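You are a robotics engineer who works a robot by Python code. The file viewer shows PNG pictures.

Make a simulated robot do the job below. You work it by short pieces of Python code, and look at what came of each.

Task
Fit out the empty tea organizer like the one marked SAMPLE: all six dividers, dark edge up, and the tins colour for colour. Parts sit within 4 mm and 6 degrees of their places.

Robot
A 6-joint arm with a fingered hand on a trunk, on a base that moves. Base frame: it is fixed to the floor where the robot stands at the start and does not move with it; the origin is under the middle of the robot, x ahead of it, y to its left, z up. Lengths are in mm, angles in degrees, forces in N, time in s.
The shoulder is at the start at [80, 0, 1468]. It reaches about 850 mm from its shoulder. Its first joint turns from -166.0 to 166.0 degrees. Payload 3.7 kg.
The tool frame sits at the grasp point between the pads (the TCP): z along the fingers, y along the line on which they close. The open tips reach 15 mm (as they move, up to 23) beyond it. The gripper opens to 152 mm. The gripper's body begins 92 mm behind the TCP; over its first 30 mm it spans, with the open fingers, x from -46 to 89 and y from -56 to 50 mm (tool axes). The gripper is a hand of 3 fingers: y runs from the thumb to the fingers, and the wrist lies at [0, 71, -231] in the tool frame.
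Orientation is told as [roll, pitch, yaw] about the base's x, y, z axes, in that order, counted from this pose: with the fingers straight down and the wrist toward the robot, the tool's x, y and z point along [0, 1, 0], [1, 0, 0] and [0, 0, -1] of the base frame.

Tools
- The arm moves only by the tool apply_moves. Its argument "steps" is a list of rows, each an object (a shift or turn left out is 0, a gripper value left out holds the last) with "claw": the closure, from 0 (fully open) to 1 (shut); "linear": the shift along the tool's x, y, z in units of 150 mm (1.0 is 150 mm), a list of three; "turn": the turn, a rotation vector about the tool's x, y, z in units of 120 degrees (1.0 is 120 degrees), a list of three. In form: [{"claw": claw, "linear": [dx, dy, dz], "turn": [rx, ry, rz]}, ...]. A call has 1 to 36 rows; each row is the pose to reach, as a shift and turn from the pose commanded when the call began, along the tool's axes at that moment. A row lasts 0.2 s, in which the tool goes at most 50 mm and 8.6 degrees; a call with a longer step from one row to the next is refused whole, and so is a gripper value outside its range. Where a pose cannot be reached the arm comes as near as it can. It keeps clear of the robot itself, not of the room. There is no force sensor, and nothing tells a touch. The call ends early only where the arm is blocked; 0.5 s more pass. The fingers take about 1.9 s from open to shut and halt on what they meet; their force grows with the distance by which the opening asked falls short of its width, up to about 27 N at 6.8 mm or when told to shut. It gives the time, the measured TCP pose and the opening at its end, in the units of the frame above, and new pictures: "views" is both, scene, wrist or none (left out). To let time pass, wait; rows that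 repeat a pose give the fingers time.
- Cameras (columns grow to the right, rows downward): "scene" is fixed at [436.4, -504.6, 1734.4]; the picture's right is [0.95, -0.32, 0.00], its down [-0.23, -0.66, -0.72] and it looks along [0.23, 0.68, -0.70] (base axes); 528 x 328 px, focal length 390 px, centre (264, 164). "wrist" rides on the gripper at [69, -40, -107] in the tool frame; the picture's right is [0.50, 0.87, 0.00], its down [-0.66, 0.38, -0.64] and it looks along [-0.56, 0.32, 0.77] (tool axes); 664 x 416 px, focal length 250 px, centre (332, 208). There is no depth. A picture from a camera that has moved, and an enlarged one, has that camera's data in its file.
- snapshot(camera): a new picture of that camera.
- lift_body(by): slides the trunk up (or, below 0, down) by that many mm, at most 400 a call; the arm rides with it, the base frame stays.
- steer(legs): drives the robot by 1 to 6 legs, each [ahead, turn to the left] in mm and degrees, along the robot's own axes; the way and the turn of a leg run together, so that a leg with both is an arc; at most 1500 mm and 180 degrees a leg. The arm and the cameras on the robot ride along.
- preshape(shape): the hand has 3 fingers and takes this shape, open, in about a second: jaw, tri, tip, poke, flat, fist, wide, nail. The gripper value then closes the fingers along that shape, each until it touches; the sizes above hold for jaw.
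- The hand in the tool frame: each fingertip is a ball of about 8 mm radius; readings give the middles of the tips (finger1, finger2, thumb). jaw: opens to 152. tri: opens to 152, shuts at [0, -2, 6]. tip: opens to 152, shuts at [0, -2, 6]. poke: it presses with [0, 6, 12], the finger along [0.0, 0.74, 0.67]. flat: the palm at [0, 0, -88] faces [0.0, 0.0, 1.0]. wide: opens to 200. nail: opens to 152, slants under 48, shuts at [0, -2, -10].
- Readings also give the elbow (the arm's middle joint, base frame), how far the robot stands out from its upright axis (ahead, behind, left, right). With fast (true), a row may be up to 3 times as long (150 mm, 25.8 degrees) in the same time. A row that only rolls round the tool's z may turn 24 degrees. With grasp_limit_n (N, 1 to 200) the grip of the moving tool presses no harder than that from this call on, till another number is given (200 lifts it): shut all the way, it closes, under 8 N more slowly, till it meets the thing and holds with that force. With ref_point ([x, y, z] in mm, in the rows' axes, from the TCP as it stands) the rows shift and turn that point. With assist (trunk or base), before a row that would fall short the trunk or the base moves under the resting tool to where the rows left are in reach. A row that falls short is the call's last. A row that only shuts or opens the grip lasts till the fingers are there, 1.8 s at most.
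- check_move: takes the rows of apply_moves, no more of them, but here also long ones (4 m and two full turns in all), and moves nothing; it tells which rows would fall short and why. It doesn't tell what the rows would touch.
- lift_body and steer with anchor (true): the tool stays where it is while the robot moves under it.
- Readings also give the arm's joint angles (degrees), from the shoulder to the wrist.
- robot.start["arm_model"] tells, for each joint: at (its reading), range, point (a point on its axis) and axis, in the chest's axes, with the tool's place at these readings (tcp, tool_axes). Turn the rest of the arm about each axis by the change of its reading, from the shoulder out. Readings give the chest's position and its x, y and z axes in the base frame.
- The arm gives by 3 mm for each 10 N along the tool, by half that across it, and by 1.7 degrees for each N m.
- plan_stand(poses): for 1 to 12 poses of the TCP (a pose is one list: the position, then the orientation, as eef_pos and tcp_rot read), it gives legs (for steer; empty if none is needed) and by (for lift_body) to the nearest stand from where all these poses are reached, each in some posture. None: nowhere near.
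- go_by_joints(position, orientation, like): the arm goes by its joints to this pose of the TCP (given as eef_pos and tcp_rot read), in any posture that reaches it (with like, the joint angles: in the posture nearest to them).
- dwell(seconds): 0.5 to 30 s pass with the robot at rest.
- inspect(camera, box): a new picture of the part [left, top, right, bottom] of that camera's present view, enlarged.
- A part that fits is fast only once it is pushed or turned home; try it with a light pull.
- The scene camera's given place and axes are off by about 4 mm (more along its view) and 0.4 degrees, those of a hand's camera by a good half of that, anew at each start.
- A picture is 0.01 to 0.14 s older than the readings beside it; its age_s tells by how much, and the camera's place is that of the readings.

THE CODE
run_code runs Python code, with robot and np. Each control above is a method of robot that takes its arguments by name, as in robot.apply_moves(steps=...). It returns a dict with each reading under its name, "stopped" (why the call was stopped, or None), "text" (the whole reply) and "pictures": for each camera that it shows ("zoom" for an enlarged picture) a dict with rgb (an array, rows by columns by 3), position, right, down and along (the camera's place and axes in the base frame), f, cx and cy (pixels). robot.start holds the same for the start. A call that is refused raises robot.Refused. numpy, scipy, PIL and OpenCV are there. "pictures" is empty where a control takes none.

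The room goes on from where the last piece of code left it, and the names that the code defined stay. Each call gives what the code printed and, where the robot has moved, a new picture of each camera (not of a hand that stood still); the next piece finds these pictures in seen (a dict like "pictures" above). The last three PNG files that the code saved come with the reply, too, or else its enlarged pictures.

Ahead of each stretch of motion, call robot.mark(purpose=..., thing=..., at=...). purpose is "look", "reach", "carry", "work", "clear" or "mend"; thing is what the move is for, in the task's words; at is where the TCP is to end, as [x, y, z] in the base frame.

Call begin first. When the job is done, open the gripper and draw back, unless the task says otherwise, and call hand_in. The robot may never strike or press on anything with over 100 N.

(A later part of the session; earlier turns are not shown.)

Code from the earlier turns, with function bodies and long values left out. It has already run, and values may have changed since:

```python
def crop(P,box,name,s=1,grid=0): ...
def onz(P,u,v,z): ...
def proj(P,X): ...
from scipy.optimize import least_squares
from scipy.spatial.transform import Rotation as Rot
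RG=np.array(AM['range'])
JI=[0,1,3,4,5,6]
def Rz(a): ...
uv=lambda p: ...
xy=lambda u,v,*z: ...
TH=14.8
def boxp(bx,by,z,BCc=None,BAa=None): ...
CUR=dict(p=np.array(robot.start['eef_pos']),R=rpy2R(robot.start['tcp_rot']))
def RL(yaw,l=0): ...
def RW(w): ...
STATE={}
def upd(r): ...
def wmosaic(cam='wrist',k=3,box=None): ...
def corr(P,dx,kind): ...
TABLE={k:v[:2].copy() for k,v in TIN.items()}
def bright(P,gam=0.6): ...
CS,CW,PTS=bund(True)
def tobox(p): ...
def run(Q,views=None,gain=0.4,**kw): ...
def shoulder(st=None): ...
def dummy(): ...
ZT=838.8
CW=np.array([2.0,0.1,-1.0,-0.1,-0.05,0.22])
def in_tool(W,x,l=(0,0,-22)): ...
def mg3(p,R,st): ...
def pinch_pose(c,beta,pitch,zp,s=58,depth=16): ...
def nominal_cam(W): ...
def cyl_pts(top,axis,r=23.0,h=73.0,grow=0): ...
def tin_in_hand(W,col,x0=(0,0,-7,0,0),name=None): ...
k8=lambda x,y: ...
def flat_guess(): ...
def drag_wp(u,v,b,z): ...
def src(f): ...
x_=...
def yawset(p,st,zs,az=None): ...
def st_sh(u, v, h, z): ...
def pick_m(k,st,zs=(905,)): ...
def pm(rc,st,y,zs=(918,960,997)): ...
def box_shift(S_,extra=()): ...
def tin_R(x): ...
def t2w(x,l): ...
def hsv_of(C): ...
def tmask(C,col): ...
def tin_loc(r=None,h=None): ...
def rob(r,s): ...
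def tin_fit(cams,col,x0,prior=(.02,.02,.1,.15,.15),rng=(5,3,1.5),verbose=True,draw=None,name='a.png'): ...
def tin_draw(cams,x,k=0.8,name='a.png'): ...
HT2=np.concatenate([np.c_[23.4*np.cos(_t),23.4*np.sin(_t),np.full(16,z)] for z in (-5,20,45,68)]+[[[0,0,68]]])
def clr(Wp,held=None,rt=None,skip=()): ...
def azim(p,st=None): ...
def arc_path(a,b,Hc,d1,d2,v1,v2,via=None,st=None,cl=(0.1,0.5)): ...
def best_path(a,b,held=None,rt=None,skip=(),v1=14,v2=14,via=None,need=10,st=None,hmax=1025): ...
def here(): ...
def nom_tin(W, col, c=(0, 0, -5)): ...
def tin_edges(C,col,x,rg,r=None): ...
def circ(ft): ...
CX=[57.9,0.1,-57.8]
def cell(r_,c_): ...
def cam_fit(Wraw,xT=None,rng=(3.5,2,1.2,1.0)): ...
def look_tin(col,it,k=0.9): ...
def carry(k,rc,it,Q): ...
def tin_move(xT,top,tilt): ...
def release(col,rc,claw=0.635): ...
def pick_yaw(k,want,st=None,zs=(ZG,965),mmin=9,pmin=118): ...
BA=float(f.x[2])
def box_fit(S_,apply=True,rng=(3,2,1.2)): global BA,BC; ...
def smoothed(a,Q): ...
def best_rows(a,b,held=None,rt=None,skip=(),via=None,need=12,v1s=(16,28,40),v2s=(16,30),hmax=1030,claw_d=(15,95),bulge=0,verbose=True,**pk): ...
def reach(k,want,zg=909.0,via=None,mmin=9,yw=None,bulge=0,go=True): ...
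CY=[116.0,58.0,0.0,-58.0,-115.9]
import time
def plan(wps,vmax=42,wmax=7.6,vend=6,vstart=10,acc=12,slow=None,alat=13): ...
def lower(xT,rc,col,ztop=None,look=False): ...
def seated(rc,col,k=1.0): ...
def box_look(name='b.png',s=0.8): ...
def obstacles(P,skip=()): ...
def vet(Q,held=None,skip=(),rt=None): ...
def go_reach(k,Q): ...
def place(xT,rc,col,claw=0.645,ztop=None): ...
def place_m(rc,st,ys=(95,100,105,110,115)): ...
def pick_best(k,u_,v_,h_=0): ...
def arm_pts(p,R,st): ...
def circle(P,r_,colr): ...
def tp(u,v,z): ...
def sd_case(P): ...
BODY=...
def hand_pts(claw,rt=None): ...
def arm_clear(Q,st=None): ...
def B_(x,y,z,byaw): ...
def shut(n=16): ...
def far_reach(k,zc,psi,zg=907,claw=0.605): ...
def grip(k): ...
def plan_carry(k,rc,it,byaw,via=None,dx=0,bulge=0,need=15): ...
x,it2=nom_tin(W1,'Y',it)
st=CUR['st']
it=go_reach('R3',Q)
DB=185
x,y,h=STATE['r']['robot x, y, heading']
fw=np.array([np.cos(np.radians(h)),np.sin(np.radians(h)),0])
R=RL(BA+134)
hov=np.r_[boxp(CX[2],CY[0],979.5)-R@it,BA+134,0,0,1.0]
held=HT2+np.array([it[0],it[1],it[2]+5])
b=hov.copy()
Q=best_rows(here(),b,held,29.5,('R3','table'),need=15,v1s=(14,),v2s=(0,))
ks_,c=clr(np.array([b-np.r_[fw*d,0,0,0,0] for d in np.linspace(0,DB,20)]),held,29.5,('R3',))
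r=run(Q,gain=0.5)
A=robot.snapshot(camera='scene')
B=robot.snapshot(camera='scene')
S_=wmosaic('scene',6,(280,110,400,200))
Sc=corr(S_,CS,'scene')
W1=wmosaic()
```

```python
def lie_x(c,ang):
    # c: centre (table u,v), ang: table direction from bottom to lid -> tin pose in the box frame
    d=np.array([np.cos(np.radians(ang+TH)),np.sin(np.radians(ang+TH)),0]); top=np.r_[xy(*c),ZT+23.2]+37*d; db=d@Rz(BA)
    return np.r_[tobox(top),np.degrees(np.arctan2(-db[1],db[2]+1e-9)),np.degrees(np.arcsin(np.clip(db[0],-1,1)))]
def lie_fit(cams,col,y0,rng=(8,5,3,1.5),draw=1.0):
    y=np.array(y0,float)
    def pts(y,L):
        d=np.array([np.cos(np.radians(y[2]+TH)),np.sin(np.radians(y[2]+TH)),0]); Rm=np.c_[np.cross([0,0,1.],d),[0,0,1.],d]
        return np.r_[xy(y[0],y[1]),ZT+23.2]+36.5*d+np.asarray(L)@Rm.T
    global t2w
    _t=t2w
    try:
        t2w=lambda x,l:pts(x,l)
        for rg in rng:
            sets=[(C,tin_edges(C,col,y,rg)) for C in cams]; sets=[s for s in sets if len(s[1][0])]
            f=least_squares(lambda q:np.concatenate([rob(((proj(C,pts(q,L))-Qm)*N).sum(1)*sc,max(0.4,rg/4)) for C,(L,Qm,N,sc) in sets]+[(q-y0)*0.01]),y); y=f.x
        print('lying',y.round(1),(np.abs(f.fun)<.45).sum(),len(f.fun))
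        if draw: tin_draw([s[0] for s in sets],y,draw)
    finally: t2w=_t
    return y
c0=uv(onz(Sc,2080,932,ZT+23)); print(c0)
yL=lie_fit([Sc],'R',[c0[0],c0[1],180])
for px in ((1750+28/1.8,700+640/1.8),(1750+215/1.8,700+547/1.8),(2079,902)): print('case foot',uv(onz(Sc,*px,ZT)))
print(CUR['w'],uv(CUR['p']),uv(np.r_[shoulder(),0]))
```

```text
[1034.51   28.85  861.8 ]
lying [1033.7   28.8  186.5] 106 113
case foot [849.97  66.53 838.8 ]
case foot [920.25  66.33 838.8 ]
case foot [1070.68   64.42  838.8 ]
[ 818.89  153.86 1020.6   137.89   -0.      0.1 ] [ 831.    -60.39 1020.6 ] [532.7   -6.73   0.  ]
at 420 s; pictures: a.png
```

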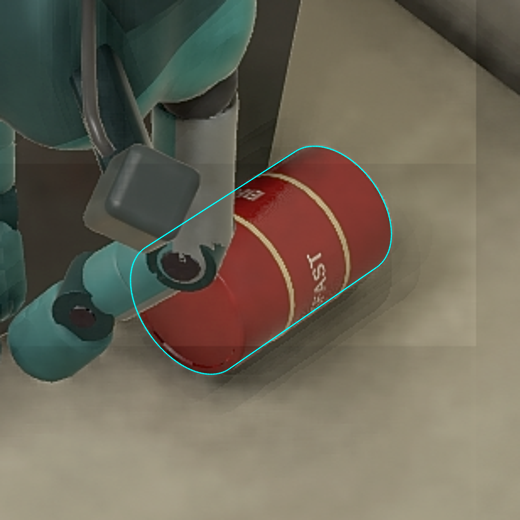

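```python
def dirv(a): return np.array([np.cos(np.radians(a+TH)),np.sin(np.radians(a+TH)),0])
def axial_R(beta,pitch,top):
    Y=beta-dict(f1=60,f2=-60,th=180)[top]; d=dirv(beta)
    return Rot.from_rotvec(np.radians(90-pitch)*np.array([d[1],-d[0],0])).as_matrix()@RL(Y+TH)
print(axial_R(0,25,'f2')[:,2],dirv(0))
st=CUR['st']
print('grip1')
for zc in (1462,1430,1400):
    print(zc,[(yt,[round(mg3(np.r_[xy(1034,15),z],RW([0,0,0,yt+TH,0,-15]),(*st[:3],zc))) for z in (874,930)]) for yt in (96,102,108)])
for zc in (1462,1400):
  for top in ('f1','f2','th'):
    print(zc,top)
    for r_ in (300,380,460,540,620):
        p=np.r_[shoulder()+r_*dirv(0)[:2],870]
        print('  ',r_,[(b_,m_) for b_ in range(-180,180,15) for m_ in [round(mg3(p,axial_R(b_,25,top),(*st[:3],zc)))] if m_>3])
```

```text
[ 0.88  0.23 -0.42] [0.97 0.26 0.  ]
grip1
1462 [(96, [-99, 23]), (102, [-99, 24]), (108, [-99, 24])]
1430 [(96, [14, 21]), (102, [15, 24]), (108, [16, 26])]
1400 [(96, [25, 16]), (102, [26, 18]), (108, [26, 20])]
1462 f1
   300 [(-105, 11), (15, 5), (30, 17), (45, 9), (60, 5), (75, 7)]
   380 [(-90, 4), (-60, 9), (-45, 19), (-30, 7), (-15, 4), (0, 10), (15, 24), (30, 25), (45, 17)]
   460 [(-60, 9), (-45, 16), (-30, 11), (-15, 25), (0, 36), (15, 36), (30, 21)]
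   540 [(-45, 7), (-30, 7), (-15, 22), (0, 23), (15, 4)]
   620 []
1462 f2
   300 [(-75, 7), (-60, 5), (-45, 9), (-30, 17), (-15, 8), (105, 11)]
   380 [(-45, 17), (-30, 25), (-15, 24), (0, 11), (15, 4), (30, 7), (45, 19), (60, 9), (90, 4)]
   460 [(-30, 21), (-15, 36), (0, 36), (15, 25), (30, 11), (45, 16), (60, 9)]
   540 [(-15, 4), (0, 23), (15, 22), (30, 7), (45, 7)]
   620 []
1462 th
   300 [(-45, 8), (-30, 19), (-15, 12), (15, 10), (30, 19), (45, 8)]
   380 [(-30, 10), (-15, 22), (15, 22), (30, 10)]
   460 []
   540 []
   620 []
1400 f1
   300 [(-135, 16), (-120, 6), (-75, 5), (-60, 13), (30, 7)]
   380 [(-75, 10), (-60, 24), (-45, 12), (15, 16), (30, 15), (45, 5)]
   460 [(-75, 10), (-60, 28), (-45, 29), (-30, 25), (-15, 22), (0, 28), (15, 36), (30, 23), (45, 14)]
   540 [(-60, 25), (-45, 23), (-30, 23), (-15, 34), (0, 46), (15, 37), (30, 18)]
   620 [(-30, 14), (-15, 24), (0, 18)]
1400 f2
   300 [(-30, 7), (60, 10), (75, 5), (120, 6), (135, 16)]
   380 [(-45, 5), (-30, 15), (-15, 17), (45, 11), (60, 24), (75, 10)]
   460 [(-45, 14), (-30, 23), (-15, 36), (0, 28), (15, 22), (30, 25), (45, 29), (60, 28), (75, 10)]
   540 [(-30, 18), (-15, 37), (0, 46), (15, 34), (30, 23), (45, 23), (60, 25)]
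   620 [(0, 18), (15, 24), (30, 14)]
1400 th
   300 [(-45, 12), (-30, 17), (30, 15), (45, 12)]
   380 [(-60, 9), (-45, 23), (-30, 24), (-15, 7), (15, 7), (30, 23), (45, 23), (60, 9)]
   460 [(-45, 6), (-30, 29), (-15, 22), (15, 22), (30, 29), (45, 6)]
   540 [(-15, 16), (15, 16)]
   620 []
at 420 s; pictures: none, as the robot has not moved
```

```python
import inspect as _insp
names=['T','uv','xy','plan','run','vet','clr','clear','check','review','best_rows','mg3','ik','W_of','RW','RL','shut','axial_R','dirv','lie_fit','upd','here','st_sh','shoulder','azim']
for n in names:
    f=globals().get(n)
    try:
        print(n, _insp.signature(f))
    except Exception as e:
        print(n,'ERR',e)
r=robot.snapshot(camera='scene'); Sc=r['pictures']['scene']
r2=robot.snapshot(camera='wrist'); Wc=r2['pictures']['wrist']
print(r['text'][:1500])
from PIL import Image
Image.fromarray(Sc['rgb']).resize((1056,656),Image.LANCZOS).save('s.png')
Image.fromarray(Wc['rgb']).resize((1328,832),Image.LANCZOS).save('w.png')
print(CUR, STATE)
```

```text
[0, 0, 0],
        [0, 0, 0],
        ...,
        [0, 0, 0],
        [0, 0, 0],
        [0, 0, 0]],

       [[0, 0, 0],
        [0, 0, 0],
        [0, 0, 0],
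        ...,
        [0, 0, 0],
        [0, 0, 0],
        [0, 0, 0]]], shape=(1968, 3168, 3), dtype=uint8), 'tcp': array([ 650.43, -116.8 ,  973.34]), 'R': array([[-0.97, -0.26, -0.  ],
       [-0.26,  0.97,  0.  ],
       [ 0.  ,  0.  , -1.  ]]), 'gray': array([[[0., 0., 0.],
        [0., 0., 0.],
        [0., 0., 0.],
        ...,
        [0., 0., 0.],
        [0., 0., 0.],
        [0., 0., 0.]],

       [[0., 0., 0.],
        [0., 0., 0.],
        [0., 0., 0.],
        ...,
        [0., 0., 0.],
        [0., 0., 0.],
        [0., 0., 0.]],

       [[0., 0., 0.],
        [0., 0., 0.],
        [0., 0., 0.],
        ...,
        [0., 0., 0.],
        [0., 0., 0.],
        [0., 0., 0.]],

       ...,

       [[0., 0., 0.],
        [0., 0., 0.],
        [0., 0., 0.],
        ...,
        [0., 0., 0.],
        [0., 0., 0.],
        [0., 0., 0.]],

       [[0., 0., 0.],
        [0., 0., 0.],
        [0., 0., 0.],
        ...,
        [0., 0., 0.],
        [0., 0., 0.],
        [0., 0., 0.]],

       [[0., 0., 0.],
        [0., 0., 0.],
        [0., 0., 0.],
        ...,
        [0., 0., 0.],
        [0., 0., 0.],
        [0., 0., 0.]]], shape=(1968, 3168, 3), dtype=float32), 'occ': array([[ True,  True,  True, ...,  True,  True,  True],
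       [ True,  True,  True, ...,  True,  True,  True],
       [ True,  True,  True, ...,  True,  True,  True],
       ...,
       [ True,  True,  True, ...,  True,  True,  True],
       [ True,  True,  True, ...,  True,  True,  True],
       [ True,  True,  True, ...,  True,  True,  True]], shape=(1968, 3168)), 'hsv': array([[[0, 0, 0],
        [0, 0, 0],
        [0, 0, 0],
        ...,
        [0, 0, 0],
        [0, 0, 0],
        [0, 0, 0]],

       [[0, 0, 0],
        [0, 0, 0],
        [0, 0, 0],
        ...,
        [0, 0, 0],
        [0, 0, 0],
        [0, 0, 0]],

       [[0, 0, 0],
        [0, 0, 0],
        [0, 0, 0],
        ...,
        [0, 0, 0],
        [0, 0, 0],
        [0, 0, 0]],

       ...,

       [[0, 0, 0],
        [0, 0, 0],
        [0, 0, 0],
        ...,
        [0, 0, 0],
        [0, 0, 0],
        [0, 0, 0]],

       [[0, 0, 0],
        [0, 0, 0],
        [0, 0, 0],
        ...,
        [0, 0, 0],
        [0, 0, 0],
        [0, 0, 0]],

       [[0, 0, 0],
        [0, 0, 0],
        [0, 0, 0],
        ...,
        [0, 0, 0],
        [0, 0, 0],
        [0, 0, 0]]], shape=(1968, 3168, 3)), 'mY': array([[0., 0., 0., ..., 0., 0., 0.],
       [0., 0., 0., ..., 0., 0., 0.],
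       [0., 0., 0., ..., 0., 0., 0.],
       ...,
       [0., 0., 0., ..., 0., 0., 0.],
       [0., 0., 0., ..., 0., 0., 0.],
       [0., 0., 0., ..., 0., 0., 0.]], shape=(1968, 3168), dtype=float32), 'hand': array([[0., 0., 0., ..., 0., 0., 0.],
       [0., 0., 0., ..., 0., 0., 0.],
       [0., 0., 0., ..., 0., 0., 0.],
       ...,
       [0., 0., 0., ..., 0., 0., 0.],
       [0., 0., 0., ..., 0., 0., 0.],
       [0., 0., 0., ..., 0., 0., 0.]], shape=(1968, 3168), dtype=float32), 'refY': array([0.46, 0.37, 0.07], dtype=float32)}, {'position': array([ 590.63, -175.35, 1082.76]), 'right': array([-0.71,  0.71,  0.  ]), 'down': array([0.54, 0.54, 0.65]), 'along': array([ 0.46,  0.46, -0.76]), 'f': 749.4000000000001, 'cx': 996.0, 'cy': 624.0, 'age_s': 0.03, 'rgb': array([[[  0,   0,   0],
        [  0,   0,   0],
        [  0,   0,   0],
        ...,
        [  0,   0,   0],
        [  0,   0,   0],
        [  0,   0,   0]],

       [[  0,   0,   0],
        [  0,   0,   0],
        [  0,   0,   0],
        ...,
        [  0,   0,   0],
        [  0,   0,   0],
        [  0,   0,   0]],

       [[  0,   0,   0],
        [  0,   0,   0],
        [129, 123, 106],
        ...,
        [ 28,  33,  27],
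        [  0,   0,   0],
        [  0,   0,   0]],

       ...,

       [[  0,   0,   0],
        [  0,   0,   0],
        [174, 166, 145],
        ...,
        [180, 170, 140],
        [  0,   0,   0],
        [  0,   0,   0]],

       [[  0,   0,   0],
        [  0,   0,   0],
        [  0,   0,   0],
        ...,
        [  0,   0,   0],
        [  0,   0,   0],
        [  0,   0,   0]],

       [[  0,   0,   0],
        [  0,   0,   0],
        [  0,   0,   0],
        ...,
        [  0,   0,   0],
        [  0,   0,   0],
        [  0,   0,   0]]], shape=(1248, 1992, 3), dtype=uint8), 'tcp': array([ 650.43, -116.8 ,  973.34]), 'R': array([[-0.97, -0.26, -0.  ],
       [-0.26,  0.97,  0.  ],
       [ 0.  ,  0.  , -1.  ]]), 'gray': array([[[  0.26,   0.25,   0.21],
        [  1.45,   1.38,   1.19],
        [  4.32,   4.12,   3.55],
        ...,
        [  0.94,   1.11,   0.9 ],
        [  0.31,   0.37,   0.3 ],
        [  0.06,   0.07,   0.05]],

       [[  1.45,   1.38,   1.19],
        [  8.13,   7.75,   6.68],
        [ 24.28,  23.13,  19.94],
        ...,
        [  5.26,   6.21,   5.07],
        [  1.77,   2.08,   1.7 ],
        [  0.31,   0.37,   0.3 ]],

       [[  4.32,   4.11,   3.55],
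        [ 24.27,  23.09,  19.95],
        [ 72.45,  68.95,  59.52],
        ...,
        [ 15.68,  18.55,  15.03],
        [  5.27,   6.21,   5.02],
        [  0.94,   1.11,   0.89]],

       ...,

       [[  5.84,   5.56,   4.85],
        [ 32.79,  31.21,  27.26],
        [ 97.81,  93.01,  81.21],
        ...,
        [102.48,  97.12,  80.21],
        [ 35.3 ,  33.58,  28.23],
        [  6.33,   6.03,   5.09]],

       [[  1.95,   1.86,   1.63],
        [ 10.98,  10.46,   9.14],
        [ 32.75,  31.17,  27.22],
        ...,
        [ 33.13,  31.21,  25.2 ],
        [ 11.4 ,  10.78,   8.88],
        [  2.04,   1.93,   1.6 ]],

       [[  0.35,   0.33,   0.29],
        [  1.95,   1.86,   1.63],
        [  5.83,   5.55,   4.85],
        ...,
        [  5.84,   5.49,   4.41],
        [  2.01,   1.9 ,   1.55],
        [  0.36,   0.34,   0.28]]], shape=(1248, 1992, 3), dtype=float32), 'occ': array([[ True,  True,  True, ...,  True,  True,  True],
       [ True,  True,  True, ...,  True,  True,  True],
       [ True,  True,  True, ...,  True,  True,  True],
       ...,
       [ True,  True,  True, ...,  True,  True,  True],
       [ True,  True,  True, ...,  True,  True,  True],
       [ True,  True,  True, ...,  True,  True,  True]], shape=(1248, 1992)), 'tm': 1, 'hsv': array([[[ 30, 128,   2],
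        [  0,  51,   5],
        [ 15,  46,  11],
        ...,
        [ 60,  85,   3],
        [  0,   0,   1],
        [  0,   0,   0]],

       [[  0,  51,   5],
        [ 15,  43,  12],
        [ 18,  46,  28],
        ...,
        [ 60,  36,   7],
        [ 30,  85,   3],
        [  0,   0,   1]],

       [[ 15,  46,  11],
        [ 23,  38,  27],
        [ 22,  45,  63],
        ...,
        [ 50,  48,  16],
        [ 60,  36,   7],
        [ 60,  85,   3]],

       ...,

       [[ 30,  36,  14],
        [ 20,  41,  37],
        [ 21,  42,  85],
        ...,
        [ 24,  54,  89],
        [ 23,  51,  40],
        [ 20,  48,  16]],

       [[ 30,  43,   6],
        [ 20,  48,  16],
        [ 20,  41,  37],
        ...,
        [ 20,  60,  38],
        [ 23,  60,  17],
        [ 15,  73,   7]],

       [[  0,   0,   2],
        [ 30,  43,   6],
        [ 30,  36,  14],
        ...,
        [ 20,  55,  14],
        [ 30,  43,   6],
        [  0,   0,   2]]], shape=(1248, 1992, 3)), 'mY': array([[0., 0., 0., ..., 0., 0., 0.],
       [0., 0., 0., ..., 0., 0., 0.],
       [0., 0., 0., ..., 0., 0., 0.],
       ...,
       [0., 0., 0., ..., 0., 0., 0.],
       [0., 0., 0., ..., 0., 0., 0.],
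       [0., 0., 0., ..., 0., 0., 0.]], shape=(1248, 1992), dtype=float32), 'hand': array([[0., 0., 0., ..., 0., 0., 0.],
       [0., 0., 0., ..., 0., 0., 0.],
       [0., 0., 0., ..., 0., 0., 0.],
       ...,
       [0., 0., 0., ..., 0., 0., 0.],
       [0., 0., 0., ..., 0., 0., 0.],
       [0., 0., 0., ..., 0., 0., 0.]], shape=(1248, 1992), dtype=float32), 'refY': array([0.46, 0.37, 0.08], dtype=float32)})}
at 420 s; pictures: s.png, w.png
```

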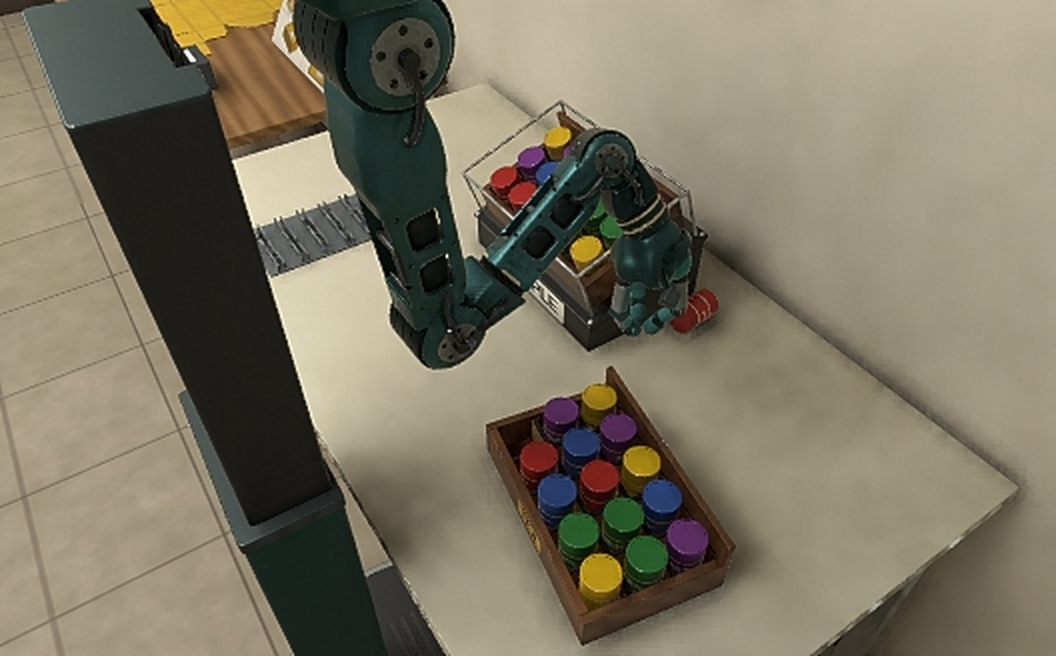

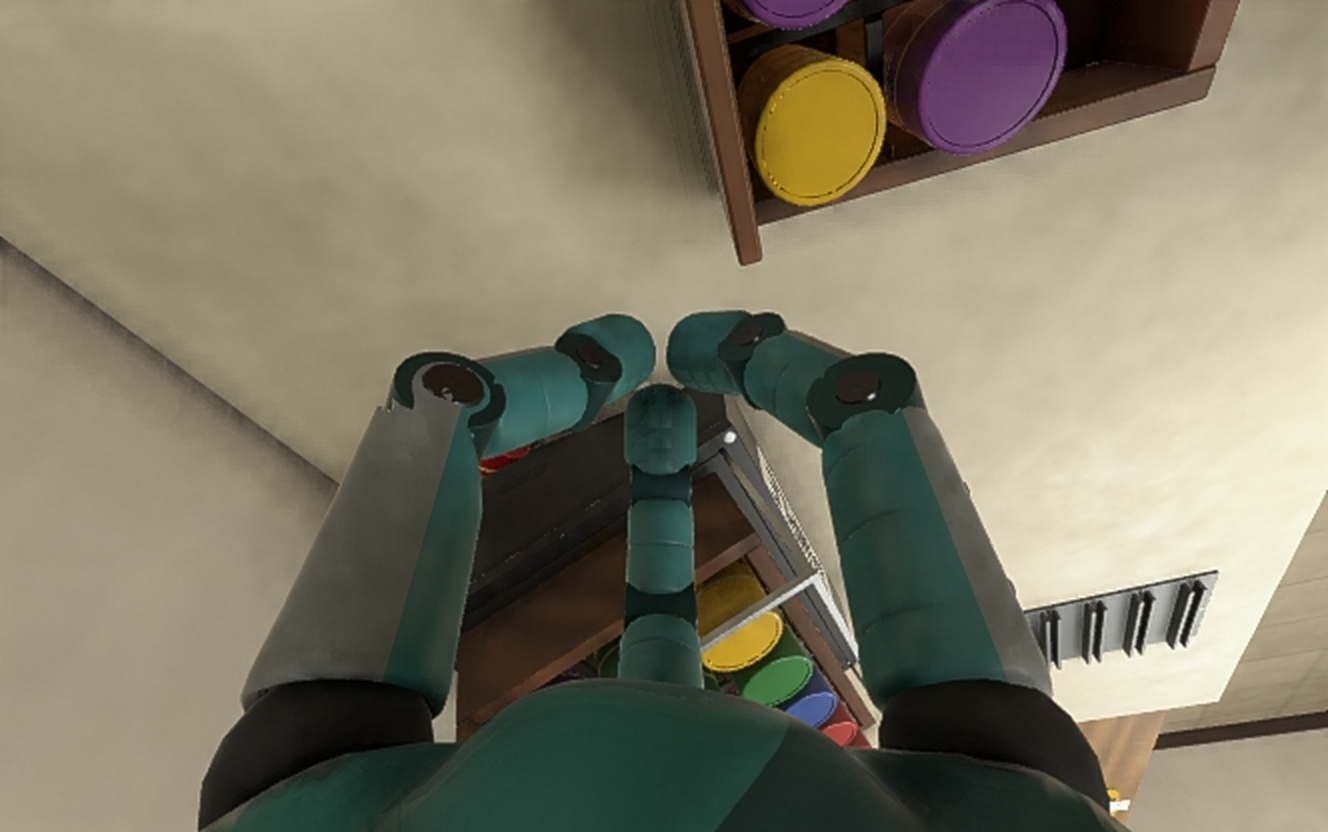

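```python
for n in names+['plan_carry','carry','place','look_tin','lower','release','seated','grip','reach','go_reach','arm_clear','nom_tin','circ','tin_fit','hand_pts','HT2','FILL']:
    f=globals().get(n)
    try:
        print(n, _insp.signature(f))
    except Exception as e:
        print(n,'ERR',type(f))
print(r['text'][:1200])
print(CUR)
print(list(STATE.keys()))
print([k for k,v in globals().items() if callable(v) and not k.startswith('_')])
dummy()
```

```text
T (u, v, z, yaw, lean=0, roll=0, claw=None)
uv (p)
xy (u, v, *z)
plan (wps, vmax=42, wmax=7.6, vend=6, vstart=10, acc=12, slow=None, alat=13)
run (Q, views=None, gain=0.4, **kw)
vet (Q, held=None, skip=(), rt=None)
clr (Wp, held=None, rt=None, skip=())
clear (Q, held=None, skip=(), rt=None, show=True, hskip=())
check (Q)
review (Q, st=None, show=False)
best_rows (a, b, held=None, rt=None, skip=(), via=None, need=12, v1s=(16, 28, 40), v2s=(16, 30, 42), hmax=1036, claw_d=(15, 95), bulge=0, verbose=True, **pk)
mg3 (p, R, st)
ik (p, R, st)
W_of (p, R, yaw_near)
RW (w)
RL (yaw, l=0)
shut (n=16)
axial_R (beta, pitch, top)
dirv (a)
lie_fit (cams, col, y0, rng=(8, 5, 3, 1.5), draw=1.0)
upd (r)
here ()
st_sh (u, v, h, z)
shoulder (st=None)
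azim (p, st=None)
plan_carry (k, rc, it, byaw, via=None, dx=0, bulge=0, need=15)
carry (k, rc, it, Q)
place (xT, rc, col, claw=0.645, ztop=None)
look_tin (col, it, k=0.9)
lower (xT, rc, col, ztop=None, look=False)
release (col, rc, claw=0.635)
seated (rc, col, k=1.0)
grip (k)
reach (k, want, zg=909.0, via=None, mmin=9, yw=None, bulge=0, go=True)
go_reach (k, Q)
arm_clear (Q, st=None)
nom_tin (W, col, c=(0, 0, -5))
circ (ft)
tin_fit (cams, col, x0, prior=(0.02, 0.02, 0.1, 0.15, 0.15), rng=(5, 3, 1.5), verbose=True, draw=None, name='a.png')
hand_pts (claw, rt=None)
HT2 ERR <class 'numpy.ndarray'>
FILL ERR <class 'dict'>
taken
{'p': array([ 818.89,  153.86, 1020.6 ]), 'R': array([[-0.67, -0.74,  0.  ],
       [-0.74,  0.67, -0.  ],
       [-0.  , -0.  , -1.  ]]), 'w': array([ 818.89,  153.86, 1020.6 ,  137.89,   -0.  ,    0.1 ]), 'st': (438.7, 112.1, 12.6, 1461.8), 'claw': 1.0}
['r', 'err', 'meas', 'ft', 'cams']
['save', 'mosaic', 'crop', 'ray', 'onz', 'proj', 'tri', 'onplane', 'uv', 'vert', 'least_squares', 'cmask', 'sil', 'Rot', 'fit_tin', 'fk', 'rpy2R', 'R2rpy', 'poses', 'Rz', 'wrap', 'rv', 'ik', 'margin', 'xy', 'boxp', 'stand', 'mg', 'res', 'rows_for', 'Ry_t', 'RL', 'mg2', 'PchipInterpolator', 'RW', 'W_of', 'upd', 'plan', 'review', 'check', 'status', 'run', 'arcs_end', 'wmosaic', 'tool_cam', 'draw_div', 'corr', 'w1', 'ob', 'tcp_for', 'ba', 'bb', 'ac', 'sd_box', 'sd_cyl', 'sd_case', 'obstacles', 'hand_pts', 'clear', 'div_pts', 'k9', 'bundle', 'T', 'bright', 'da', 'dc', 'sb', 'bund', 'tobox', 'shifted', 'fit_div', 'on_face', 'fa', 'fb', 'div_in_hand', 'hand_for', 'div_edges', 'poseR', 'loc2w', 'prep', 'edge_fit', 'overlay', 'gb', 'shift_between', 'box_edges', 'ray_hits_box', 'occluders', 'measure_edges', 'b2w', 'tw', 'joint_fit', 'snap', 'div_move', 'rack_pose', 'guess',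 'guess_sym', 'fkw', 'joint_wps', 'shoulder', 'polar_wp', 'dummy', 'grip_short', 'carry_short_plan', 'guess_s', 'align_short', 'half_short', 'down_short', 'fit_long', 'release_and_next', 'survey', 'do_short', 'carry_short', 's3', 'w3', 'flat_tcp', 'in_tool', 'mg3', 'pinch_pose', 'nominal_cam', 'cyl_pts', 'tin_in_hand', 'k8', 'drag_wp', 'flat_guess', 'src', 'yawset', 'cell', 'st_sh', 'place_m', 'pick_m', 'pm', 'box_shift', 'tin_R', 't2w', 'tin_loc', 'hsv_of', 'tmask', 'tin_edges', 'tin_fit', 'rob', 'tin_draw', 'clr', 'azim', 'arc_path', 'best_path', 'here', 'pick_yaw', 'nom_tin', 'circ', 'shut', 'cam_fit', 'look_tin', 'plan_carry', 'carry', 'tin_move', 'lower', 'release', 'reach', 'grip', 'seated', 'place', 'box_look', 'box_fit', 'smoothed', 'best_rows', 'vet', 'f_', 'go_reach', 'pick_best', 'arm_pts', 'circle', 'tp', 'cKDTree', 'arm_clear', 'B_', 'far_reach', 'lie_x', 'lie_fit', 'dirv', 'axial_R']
at 420 s; pictures: a.png
```

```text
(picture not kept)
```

```python
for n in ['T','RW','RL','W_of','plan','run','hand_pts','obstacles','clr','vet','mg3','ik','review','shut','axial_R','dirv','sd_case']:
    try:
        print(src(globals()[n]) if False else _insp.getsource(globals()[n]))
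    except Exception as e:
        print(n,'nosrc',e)
print(HT2)
dummy()
```

```text
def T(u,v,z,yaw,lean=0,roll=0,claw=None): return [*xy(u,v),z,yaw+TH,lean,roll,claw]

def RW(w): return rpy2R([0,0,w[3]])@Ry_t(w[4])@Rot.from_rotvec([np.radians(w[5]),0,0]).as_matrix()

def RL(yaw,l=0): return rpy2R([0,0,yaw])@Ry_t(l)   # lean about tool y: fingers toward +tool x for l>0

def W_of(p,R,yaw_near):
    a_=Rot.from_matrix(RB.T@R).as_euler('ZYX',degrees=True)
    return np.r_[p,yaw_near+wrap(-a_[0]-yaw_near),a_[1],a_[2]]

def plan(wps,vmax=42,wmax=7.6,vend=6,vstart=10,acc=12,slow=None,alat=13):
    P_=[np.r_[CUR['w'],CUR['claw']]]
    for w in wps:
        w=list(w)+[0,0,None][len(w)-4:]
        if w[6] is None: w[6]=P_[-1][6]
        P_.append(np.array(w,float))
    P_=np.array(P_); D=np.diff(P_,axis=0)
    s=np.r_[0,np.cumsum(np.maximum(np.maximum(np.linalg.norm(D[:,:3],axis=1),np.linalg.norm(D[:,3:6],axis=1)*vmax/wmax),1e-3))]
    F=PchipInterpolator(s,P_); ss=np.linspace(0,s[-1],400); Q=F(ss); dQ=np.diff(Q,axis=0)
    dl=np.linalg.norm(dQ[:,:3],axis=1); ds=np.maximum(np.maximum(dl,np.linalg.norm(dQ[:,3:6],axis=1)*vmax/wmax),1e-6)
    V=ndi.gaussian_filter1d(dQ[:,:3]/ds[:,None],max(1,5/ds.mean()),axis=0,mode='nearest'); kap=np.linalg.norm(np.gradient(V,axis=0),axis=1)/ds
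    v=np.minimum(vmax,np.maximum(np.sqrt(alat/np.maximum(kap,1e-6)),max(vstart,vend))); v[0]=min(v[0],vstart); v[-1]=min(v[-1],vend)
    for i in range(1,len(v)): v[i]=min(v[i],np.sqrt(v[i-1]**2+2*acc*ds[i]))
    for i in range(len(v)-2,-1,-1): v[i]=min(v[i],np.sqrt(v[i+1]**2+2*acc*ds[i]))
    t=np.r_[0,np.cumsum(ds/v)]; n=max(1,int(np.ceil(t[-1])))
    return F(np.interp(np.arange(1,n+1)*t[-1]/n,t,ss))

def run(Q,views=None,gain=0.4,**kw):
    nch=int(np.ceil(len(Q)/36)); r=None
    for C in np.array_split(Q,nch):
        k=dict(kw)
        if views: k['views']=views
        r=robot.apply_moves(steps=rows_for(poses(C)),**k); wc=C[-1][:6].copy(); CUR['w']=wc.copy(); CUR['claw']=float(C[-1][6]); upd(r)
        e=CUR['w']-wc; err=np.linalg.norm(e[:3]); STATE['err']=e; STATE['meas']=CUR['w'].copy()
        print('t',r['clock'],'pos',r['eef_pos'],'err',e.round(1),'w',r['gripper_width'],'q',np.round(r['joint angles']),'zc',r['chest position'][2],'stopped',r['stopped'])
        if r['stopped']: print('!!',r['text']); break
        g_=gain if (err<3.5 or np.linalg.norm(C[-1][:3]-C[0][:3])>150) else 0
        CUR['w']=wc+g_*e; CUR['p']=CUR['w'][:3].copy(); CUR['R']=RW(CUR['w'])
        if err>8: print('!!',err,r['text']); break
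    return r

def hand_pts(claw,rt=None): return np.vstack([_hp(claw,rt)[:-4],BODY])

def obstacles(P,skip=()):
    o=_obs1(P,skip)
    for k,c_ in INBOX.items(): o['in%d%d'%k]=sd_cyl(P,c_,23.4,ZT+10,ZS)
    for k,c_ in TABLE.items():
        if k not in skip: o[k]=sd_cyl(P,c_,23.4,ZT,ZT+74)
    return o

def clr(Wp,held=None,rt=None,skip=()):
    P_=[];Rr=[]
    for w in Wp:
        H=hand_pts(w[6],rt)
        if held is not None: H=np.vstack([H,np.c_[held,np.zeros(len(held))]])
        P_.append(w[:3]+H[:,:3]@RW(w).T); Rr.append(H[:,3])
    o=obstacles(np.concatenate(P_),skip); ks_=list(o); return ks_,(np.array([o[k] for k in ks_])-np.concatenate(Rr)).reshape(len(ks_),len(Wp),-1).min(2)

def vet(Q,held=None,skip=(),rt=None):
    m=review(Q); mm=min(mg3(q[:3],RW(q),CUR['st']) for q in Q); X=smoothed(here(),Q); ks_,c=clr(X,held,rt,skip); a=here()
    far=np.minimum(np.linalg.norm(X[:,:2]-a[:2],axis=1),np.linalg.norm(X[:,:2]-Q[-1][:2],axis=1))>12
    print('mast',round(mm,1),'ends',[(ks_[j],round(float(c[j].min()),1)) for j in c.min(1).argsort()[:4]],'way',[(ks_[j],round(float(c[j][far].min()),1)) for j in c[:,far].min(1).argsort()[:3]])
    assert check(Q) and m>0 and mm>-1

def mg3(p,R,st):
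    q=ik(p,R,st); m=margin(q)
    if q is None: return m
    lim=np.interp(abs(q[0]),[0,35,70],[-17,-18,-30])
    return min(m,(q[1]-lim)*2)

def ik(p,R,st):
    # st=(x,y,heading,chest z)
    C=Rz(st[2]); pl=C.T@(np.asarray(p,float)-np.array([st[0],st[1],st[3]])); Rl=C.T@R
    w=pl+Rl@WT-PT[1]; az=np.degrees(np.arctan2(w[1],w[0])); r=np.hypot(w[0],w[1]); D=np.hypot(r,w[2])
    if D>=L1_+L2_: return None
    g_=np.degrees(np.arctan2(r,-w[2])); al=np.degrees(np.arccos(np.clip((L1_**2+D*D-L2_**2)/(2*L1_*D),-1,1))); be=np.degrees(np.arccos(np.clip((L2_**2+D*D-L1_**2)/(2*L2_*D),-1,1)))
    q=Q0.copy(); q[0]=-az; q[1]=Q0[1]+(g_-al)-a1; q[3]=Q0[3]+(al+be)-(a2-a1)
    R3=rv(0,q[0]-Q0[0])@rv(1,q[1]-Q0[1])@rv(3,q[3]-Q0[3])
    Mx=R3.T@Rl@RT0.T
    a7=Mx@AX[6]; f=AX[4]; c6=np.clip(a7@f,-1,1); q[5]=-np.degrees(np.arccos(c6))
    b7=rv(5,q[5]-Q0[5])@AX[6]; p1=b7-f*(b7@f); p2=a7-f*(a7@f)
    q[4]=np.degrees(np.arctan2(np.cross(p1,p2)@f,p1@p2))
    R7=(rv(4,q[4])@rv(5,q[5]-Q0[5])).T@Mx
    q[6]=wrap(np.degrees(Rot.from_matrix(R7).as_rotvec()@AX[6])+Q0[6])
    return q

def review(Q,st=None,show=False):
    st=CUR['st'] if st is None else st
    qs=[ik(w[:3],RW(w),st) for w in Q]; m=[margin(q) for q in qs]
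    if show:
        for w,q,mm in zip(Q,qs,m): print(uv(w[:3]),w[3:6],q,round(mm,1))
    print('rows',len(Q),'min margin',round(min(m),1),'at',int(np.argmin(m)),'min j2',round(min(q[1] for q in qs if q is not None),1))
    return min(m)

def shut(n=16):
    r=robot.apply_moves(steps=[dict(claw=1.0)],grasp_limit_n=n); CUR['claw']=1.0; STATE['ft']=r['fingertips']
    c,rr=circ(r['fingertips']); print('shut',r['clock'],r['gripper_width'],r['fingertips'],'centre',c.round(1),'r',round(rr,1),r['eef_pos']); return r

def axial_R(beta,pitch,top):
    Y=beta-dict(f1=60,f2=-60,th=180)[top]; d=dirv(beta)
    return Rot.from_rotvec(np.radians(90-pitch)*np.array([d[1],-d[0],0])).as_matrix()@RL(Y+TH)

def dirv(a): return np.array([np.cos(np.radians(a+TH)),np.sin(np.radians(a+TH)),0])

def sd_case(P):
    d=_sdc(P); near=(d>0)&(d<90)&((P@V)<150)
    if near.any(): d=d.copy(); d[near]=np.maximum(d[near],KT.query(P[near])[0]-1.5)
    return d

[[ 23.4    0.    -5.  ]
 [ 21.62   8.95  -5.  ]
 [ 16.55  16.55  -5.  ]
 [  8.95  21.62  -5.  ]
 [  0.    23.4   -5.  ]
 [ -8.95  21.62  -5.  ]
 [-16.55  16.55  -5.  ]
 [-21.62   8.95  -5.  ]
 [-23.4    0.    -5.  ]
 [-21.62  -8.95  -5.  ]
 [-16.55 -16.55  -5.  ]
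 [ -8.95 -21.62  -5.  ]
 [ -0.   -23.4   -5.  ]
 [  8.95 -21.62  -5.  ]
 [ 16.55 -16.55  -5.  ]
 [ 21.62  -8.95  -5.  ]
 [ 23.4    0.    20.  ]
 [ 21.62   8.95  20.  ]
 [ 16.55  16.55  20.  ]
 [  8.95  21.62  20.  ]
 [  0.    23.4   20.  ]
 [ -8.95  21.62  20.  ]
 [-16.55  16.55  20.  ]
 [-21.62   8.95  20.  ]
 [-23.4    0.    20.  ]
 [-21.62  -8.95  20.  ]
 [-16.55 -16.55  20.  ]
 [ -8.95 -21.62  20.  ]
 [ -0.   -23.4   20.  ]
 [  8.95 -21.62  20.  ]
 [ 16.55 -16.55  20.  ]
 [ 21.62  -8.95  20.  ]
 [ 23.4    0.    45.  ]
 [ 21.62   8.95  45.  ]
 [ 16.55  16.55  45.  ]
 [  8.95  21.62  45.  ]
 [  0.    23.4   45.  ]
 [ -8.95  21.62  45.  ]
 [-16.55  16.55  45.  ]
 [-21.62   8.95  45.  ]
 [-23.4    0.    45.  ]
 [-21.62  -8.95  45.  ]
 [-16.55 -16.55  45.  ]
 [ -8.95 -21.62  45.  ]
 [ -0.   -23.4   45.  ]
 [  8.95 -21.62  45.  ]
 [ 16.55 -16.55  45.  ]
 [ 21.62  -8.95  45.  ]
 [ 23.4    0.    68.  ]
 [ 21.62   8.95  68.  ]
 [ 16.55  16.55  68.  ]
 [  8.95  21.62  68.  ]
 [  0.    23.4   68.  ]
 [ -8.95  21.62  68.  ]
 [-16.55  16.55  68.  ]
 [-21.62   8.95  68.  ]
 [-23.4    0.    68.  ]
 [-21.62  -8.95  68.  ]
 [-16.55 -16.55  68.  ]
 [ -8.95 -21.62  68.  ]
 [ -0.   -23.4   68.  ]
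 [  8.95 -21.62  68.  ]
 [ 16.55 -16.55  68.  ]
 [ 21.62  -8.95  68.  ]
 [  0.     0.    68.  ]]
at 420 s; pictures: a.png
```

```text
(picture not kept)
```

```python
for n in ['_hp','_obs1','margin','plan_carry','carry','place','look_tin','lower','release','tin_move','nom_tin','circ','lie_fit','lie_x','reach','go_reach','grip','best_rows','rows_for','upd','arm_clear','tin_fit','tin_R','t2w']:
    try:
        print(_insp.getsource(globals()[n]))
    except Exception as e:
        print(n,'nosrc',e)
print(BODY)
r=robot.inspect(camera='scene',box=[300,110,400,180]); Image.fromarray(r['pictures']['zoom']['rgb']).save('z.png')
```

```text
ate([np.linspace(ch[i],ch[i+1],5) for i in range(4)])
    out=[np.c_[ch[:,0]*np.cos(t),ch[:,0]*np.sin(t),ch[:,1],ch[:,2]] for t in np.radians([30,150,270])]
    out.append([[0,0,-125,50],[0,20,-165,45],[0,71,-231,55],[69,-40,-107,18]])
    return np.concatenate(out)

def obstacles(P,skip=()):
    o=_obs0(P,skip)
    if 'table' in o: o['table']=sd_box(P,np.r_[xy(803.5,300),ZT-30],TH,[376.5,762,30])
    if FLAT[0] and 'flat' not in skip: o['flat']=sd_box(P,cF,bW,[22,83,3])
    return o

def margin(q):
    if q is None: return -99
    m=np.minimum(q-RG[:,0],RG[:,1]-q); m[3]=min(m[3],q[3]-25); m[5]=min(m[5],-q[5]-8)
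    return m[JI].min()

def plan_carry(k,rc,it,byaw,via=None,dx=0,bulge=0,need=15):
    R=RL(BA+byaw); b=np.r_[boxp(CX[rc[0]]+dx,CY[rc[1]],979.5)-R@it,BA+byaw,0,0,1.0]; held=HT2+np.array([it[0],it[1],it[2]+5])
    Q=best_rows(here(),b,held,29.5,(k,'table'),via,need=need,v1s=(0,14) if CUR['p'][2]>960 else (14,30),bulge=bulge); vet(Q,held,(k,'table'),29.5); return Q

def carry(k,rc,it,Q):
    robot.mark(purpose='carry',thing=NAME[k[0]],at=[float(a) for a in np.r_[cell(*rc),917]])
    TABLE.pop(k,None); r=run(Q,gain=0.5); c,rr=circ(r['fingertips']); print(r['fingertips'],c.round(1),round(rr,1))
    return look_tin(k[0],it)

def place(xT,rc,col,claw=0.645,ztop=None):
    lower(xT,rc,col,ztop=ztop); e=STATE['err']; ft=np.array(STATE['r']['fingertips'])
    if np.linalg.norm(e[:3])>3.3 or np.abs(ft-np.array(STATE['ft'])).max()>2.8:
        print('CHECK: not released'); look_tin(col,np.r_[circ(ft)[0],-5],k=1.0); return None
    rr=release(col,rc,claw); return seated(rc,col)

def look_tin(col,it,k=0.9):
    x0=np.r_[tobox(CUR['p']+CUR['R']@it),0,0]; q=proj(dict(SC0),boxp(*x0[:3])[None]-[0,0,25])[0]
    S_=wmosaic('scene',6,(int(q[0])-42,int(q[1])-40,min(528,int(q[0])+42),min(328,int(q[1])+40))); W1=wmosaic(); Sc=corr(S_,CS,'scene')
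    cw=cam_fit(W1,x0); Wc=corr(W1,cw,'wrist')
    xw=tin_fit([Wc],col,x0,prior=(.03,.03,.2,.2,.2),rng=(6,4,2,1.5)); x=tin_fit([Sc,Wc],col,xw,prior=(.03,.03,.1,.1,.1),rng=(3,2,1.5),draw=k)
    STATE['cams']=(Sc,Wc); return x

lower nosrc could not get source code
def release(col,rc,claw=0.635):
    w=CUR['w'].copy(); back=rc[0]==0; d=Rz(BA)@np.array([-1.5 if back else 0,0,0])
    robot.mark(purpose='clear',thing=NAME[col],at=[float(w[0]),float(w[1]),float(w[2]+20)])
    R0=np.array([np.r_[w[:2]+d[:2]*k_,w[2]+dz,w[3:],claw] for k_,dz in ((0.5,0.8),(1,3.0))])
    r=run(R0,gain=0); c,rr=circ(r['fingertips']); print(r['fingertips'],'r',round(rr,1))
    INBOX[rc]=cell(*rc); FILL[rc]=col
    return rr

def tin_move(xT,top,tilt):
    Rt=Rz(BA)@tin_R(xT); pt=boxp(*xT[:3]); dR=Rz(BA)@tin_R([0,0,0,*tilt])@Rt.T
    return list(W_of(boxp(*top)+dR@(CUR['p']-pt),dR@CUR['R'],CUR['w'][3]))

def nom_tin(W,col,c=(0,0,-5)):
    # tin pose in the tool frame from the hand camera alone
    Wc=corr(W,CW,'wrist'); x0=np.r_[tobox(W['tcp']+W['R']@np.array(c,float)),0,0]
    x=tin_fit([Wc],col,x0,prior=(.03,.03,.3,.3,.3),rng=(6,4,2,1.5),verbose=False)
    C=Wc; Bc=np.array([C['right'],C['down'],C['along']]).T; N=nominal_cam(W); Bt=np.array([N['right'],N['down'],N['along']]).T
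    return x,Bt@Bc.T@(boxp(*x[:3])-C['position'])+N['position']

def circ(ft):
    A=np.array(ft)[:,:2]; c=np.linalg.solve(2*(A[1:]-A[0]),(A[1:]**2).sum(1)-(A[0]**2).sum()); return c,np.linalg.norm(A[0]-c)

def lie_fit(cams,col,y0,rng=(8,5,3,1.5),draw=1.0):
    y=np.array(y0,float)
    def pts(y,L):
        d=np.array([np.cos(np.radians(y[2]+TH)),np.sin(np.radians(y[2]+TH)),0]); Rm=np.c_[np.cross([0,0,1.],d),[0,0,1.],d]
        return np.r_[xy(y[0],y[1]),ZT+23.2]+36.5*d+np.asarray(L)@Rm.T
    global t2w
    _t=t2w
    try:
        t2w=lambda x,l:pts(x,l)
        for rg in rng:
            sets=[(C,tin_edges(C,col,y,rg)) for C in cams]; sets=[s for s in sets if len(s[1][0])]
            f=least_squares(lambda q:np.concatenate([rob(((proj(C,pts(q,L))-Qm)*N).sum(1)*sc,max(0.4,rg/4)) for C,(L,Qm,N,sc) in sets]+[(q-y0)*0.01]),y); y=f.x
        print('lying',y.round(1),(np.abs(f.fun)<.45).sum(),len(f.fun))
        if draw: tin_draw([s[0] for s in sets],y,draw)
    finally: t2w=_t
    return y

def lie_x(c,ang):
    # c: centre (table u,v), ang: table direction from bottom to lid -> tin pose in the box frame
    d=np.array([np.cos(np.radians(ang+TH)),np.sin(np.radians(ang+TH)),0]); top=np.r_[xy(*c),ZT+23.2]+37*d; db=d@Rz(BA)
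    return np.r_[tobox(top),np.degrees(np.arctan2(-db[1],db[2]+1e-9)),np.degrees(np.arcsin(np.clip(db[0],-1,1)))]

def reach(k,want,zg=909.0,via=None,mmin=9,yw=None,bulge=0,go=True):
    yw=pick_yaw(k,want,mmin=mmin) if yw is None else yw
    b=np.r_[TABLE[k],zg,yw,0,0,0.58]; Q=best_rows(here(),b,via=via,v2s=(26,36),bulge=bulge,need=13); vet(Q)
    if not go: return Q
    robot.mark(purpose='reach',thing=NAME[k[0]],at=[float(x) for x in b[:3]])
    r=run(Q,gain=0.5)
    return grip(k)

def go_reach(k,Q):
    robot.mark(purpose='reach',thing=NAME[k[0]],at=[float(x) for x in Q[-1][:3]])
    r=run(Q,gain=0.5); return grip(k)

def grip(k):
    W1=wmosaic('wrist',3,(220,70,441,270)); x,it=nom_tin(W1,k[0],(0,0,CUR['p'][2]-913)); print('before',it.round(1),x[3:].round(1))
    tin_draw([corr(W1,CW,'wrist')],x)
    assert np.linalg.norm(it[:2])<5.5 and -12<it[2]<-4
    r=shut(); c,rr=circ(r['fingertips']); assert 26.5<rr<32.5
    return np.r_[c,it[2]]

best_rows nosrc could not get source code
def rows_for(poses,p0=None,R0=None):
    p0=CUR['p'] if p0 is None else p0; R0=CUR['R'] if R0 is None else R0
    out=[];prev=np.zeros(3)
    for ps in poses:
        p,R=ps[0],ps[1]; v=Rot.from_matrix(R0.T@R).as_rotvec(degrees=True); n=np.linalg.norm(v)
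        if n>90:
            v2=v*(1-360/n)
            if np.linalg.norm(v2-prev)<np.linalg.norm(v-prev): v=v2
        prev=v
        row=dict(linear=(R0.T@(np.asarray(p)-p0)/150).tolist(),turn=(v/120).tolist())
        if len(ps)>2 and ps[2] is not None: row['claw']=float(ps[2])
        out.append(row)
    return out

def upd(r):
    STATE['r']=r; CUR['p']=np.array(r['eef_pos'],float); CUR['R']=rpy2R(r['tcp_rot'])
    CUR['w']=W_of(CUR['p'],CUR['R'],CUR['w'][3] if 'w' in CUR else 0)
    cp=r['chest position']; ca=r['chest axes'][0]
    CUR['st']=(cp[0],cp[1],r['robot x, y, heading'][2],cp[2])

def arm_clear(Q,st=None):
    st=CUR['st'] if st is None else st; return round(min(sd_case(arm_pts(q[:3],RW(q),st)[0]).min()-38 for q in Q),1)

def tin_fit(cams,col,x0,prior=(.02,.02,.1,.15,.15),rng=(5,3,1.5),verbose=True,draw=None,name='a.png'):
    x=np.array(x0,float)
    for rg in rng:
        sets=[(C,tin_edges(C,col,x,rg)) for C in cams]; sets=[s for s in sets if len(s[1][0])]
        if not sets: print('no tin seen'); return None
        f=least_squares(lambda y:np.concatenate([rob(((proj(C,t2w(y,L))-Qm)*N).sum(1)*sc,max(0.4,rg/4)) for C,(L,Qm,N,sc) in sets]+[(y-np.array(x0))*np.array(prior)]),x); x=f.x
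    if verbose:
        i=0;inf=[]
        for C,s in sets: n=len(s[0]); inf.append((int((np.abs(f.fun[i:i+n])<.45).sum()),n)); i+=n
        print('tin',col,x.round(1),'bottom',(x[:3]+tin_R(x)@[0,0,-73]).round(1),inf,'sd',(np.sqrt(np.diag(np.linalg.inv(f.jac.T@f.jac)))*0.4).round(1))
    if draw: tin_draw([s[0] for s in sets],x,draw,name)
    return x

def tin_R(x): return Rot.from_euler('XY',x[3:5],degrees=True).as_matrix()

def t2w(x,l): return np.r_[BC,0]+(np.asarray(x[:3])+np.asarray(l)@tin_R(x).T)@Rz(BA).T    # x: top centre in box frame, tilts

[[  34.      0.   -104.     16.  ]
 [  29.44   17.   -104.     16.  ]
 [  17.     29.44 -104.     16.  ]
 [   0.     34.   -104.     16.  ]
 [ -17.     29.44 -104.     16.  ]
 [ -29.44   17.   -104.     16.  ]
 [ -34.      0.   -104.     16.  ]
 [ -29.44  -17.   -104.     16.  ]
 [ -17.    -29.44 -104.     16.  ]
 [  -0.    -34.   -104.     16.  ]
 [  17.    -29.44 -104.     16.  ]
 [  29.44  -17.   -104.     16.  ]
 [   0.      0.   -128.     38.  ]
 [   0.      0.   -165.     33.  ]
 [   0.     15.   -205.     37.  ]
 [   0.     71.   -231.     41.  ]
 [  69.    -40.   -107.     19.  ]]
at 420 s; pictures: z.png
```

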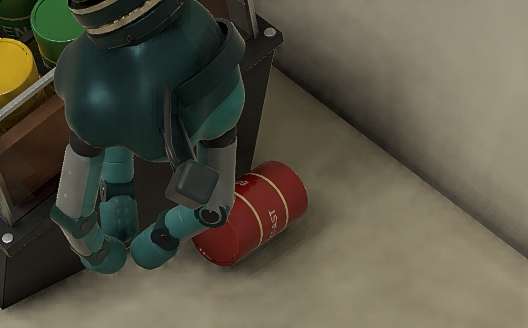

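```python
S_=wmosaic('scene',6,(305,120,393,186)); Sc=corr(S_,CS,'scene')
yL=lie_fit([Sc],'R',[1033.7,28.8,186.5],draw=1.0)
print(hand_pts(0.316)[:20].round(1))
print(RG.T, JI)
```

```text
lying [1033.7   28.8  186.6] 109 115
[[ 51.9  30.    5.5   9. ]
 [ 52.4  30.2   3.2   9.4]
 [ 52.8  30.5   0.9   9.8]
 [ 53.3  30.8  -1.4  10.1]
 [ 53.7  31.   -3.6  10.5]
 [ 53.7  31.   -3.6  10.5]
 [ 54.2  31.3  -5.9  10.2]
 [ 54.6  31.5  -8.2  10. ]
 [ 55.1  31.8 -10.5   9.8]
 [ 55.5  32.  -12.8   9.5]
 [ 55.5  32.  -12.8   9.5]
 [ 55.1  31.8 -20.3   9.6]
 [ 54.7  31.6 -27.9   9.8]
 [ 54.3  31.4 -35.4   9.9]
 [ 54.   31.2 -43.   10. ]
 [ 54.   31.2 -43.   10. ]
 [ 48.7  28.1 -54.2  10.5]
 [ 43.4  25.1 -65.5  11. ]
 [ 38.2  22.  -76.8  11.5]
 [ 32.9  19.  -88.   12. ]]
[[-164.  -66.    0.    2. -164. -115. -172.]
 [ 164.  124.    0.  147.  164.   55.  172.]] [0, 1, 3, 4, 5, 6]
at 420 s; pictures: a.png
```

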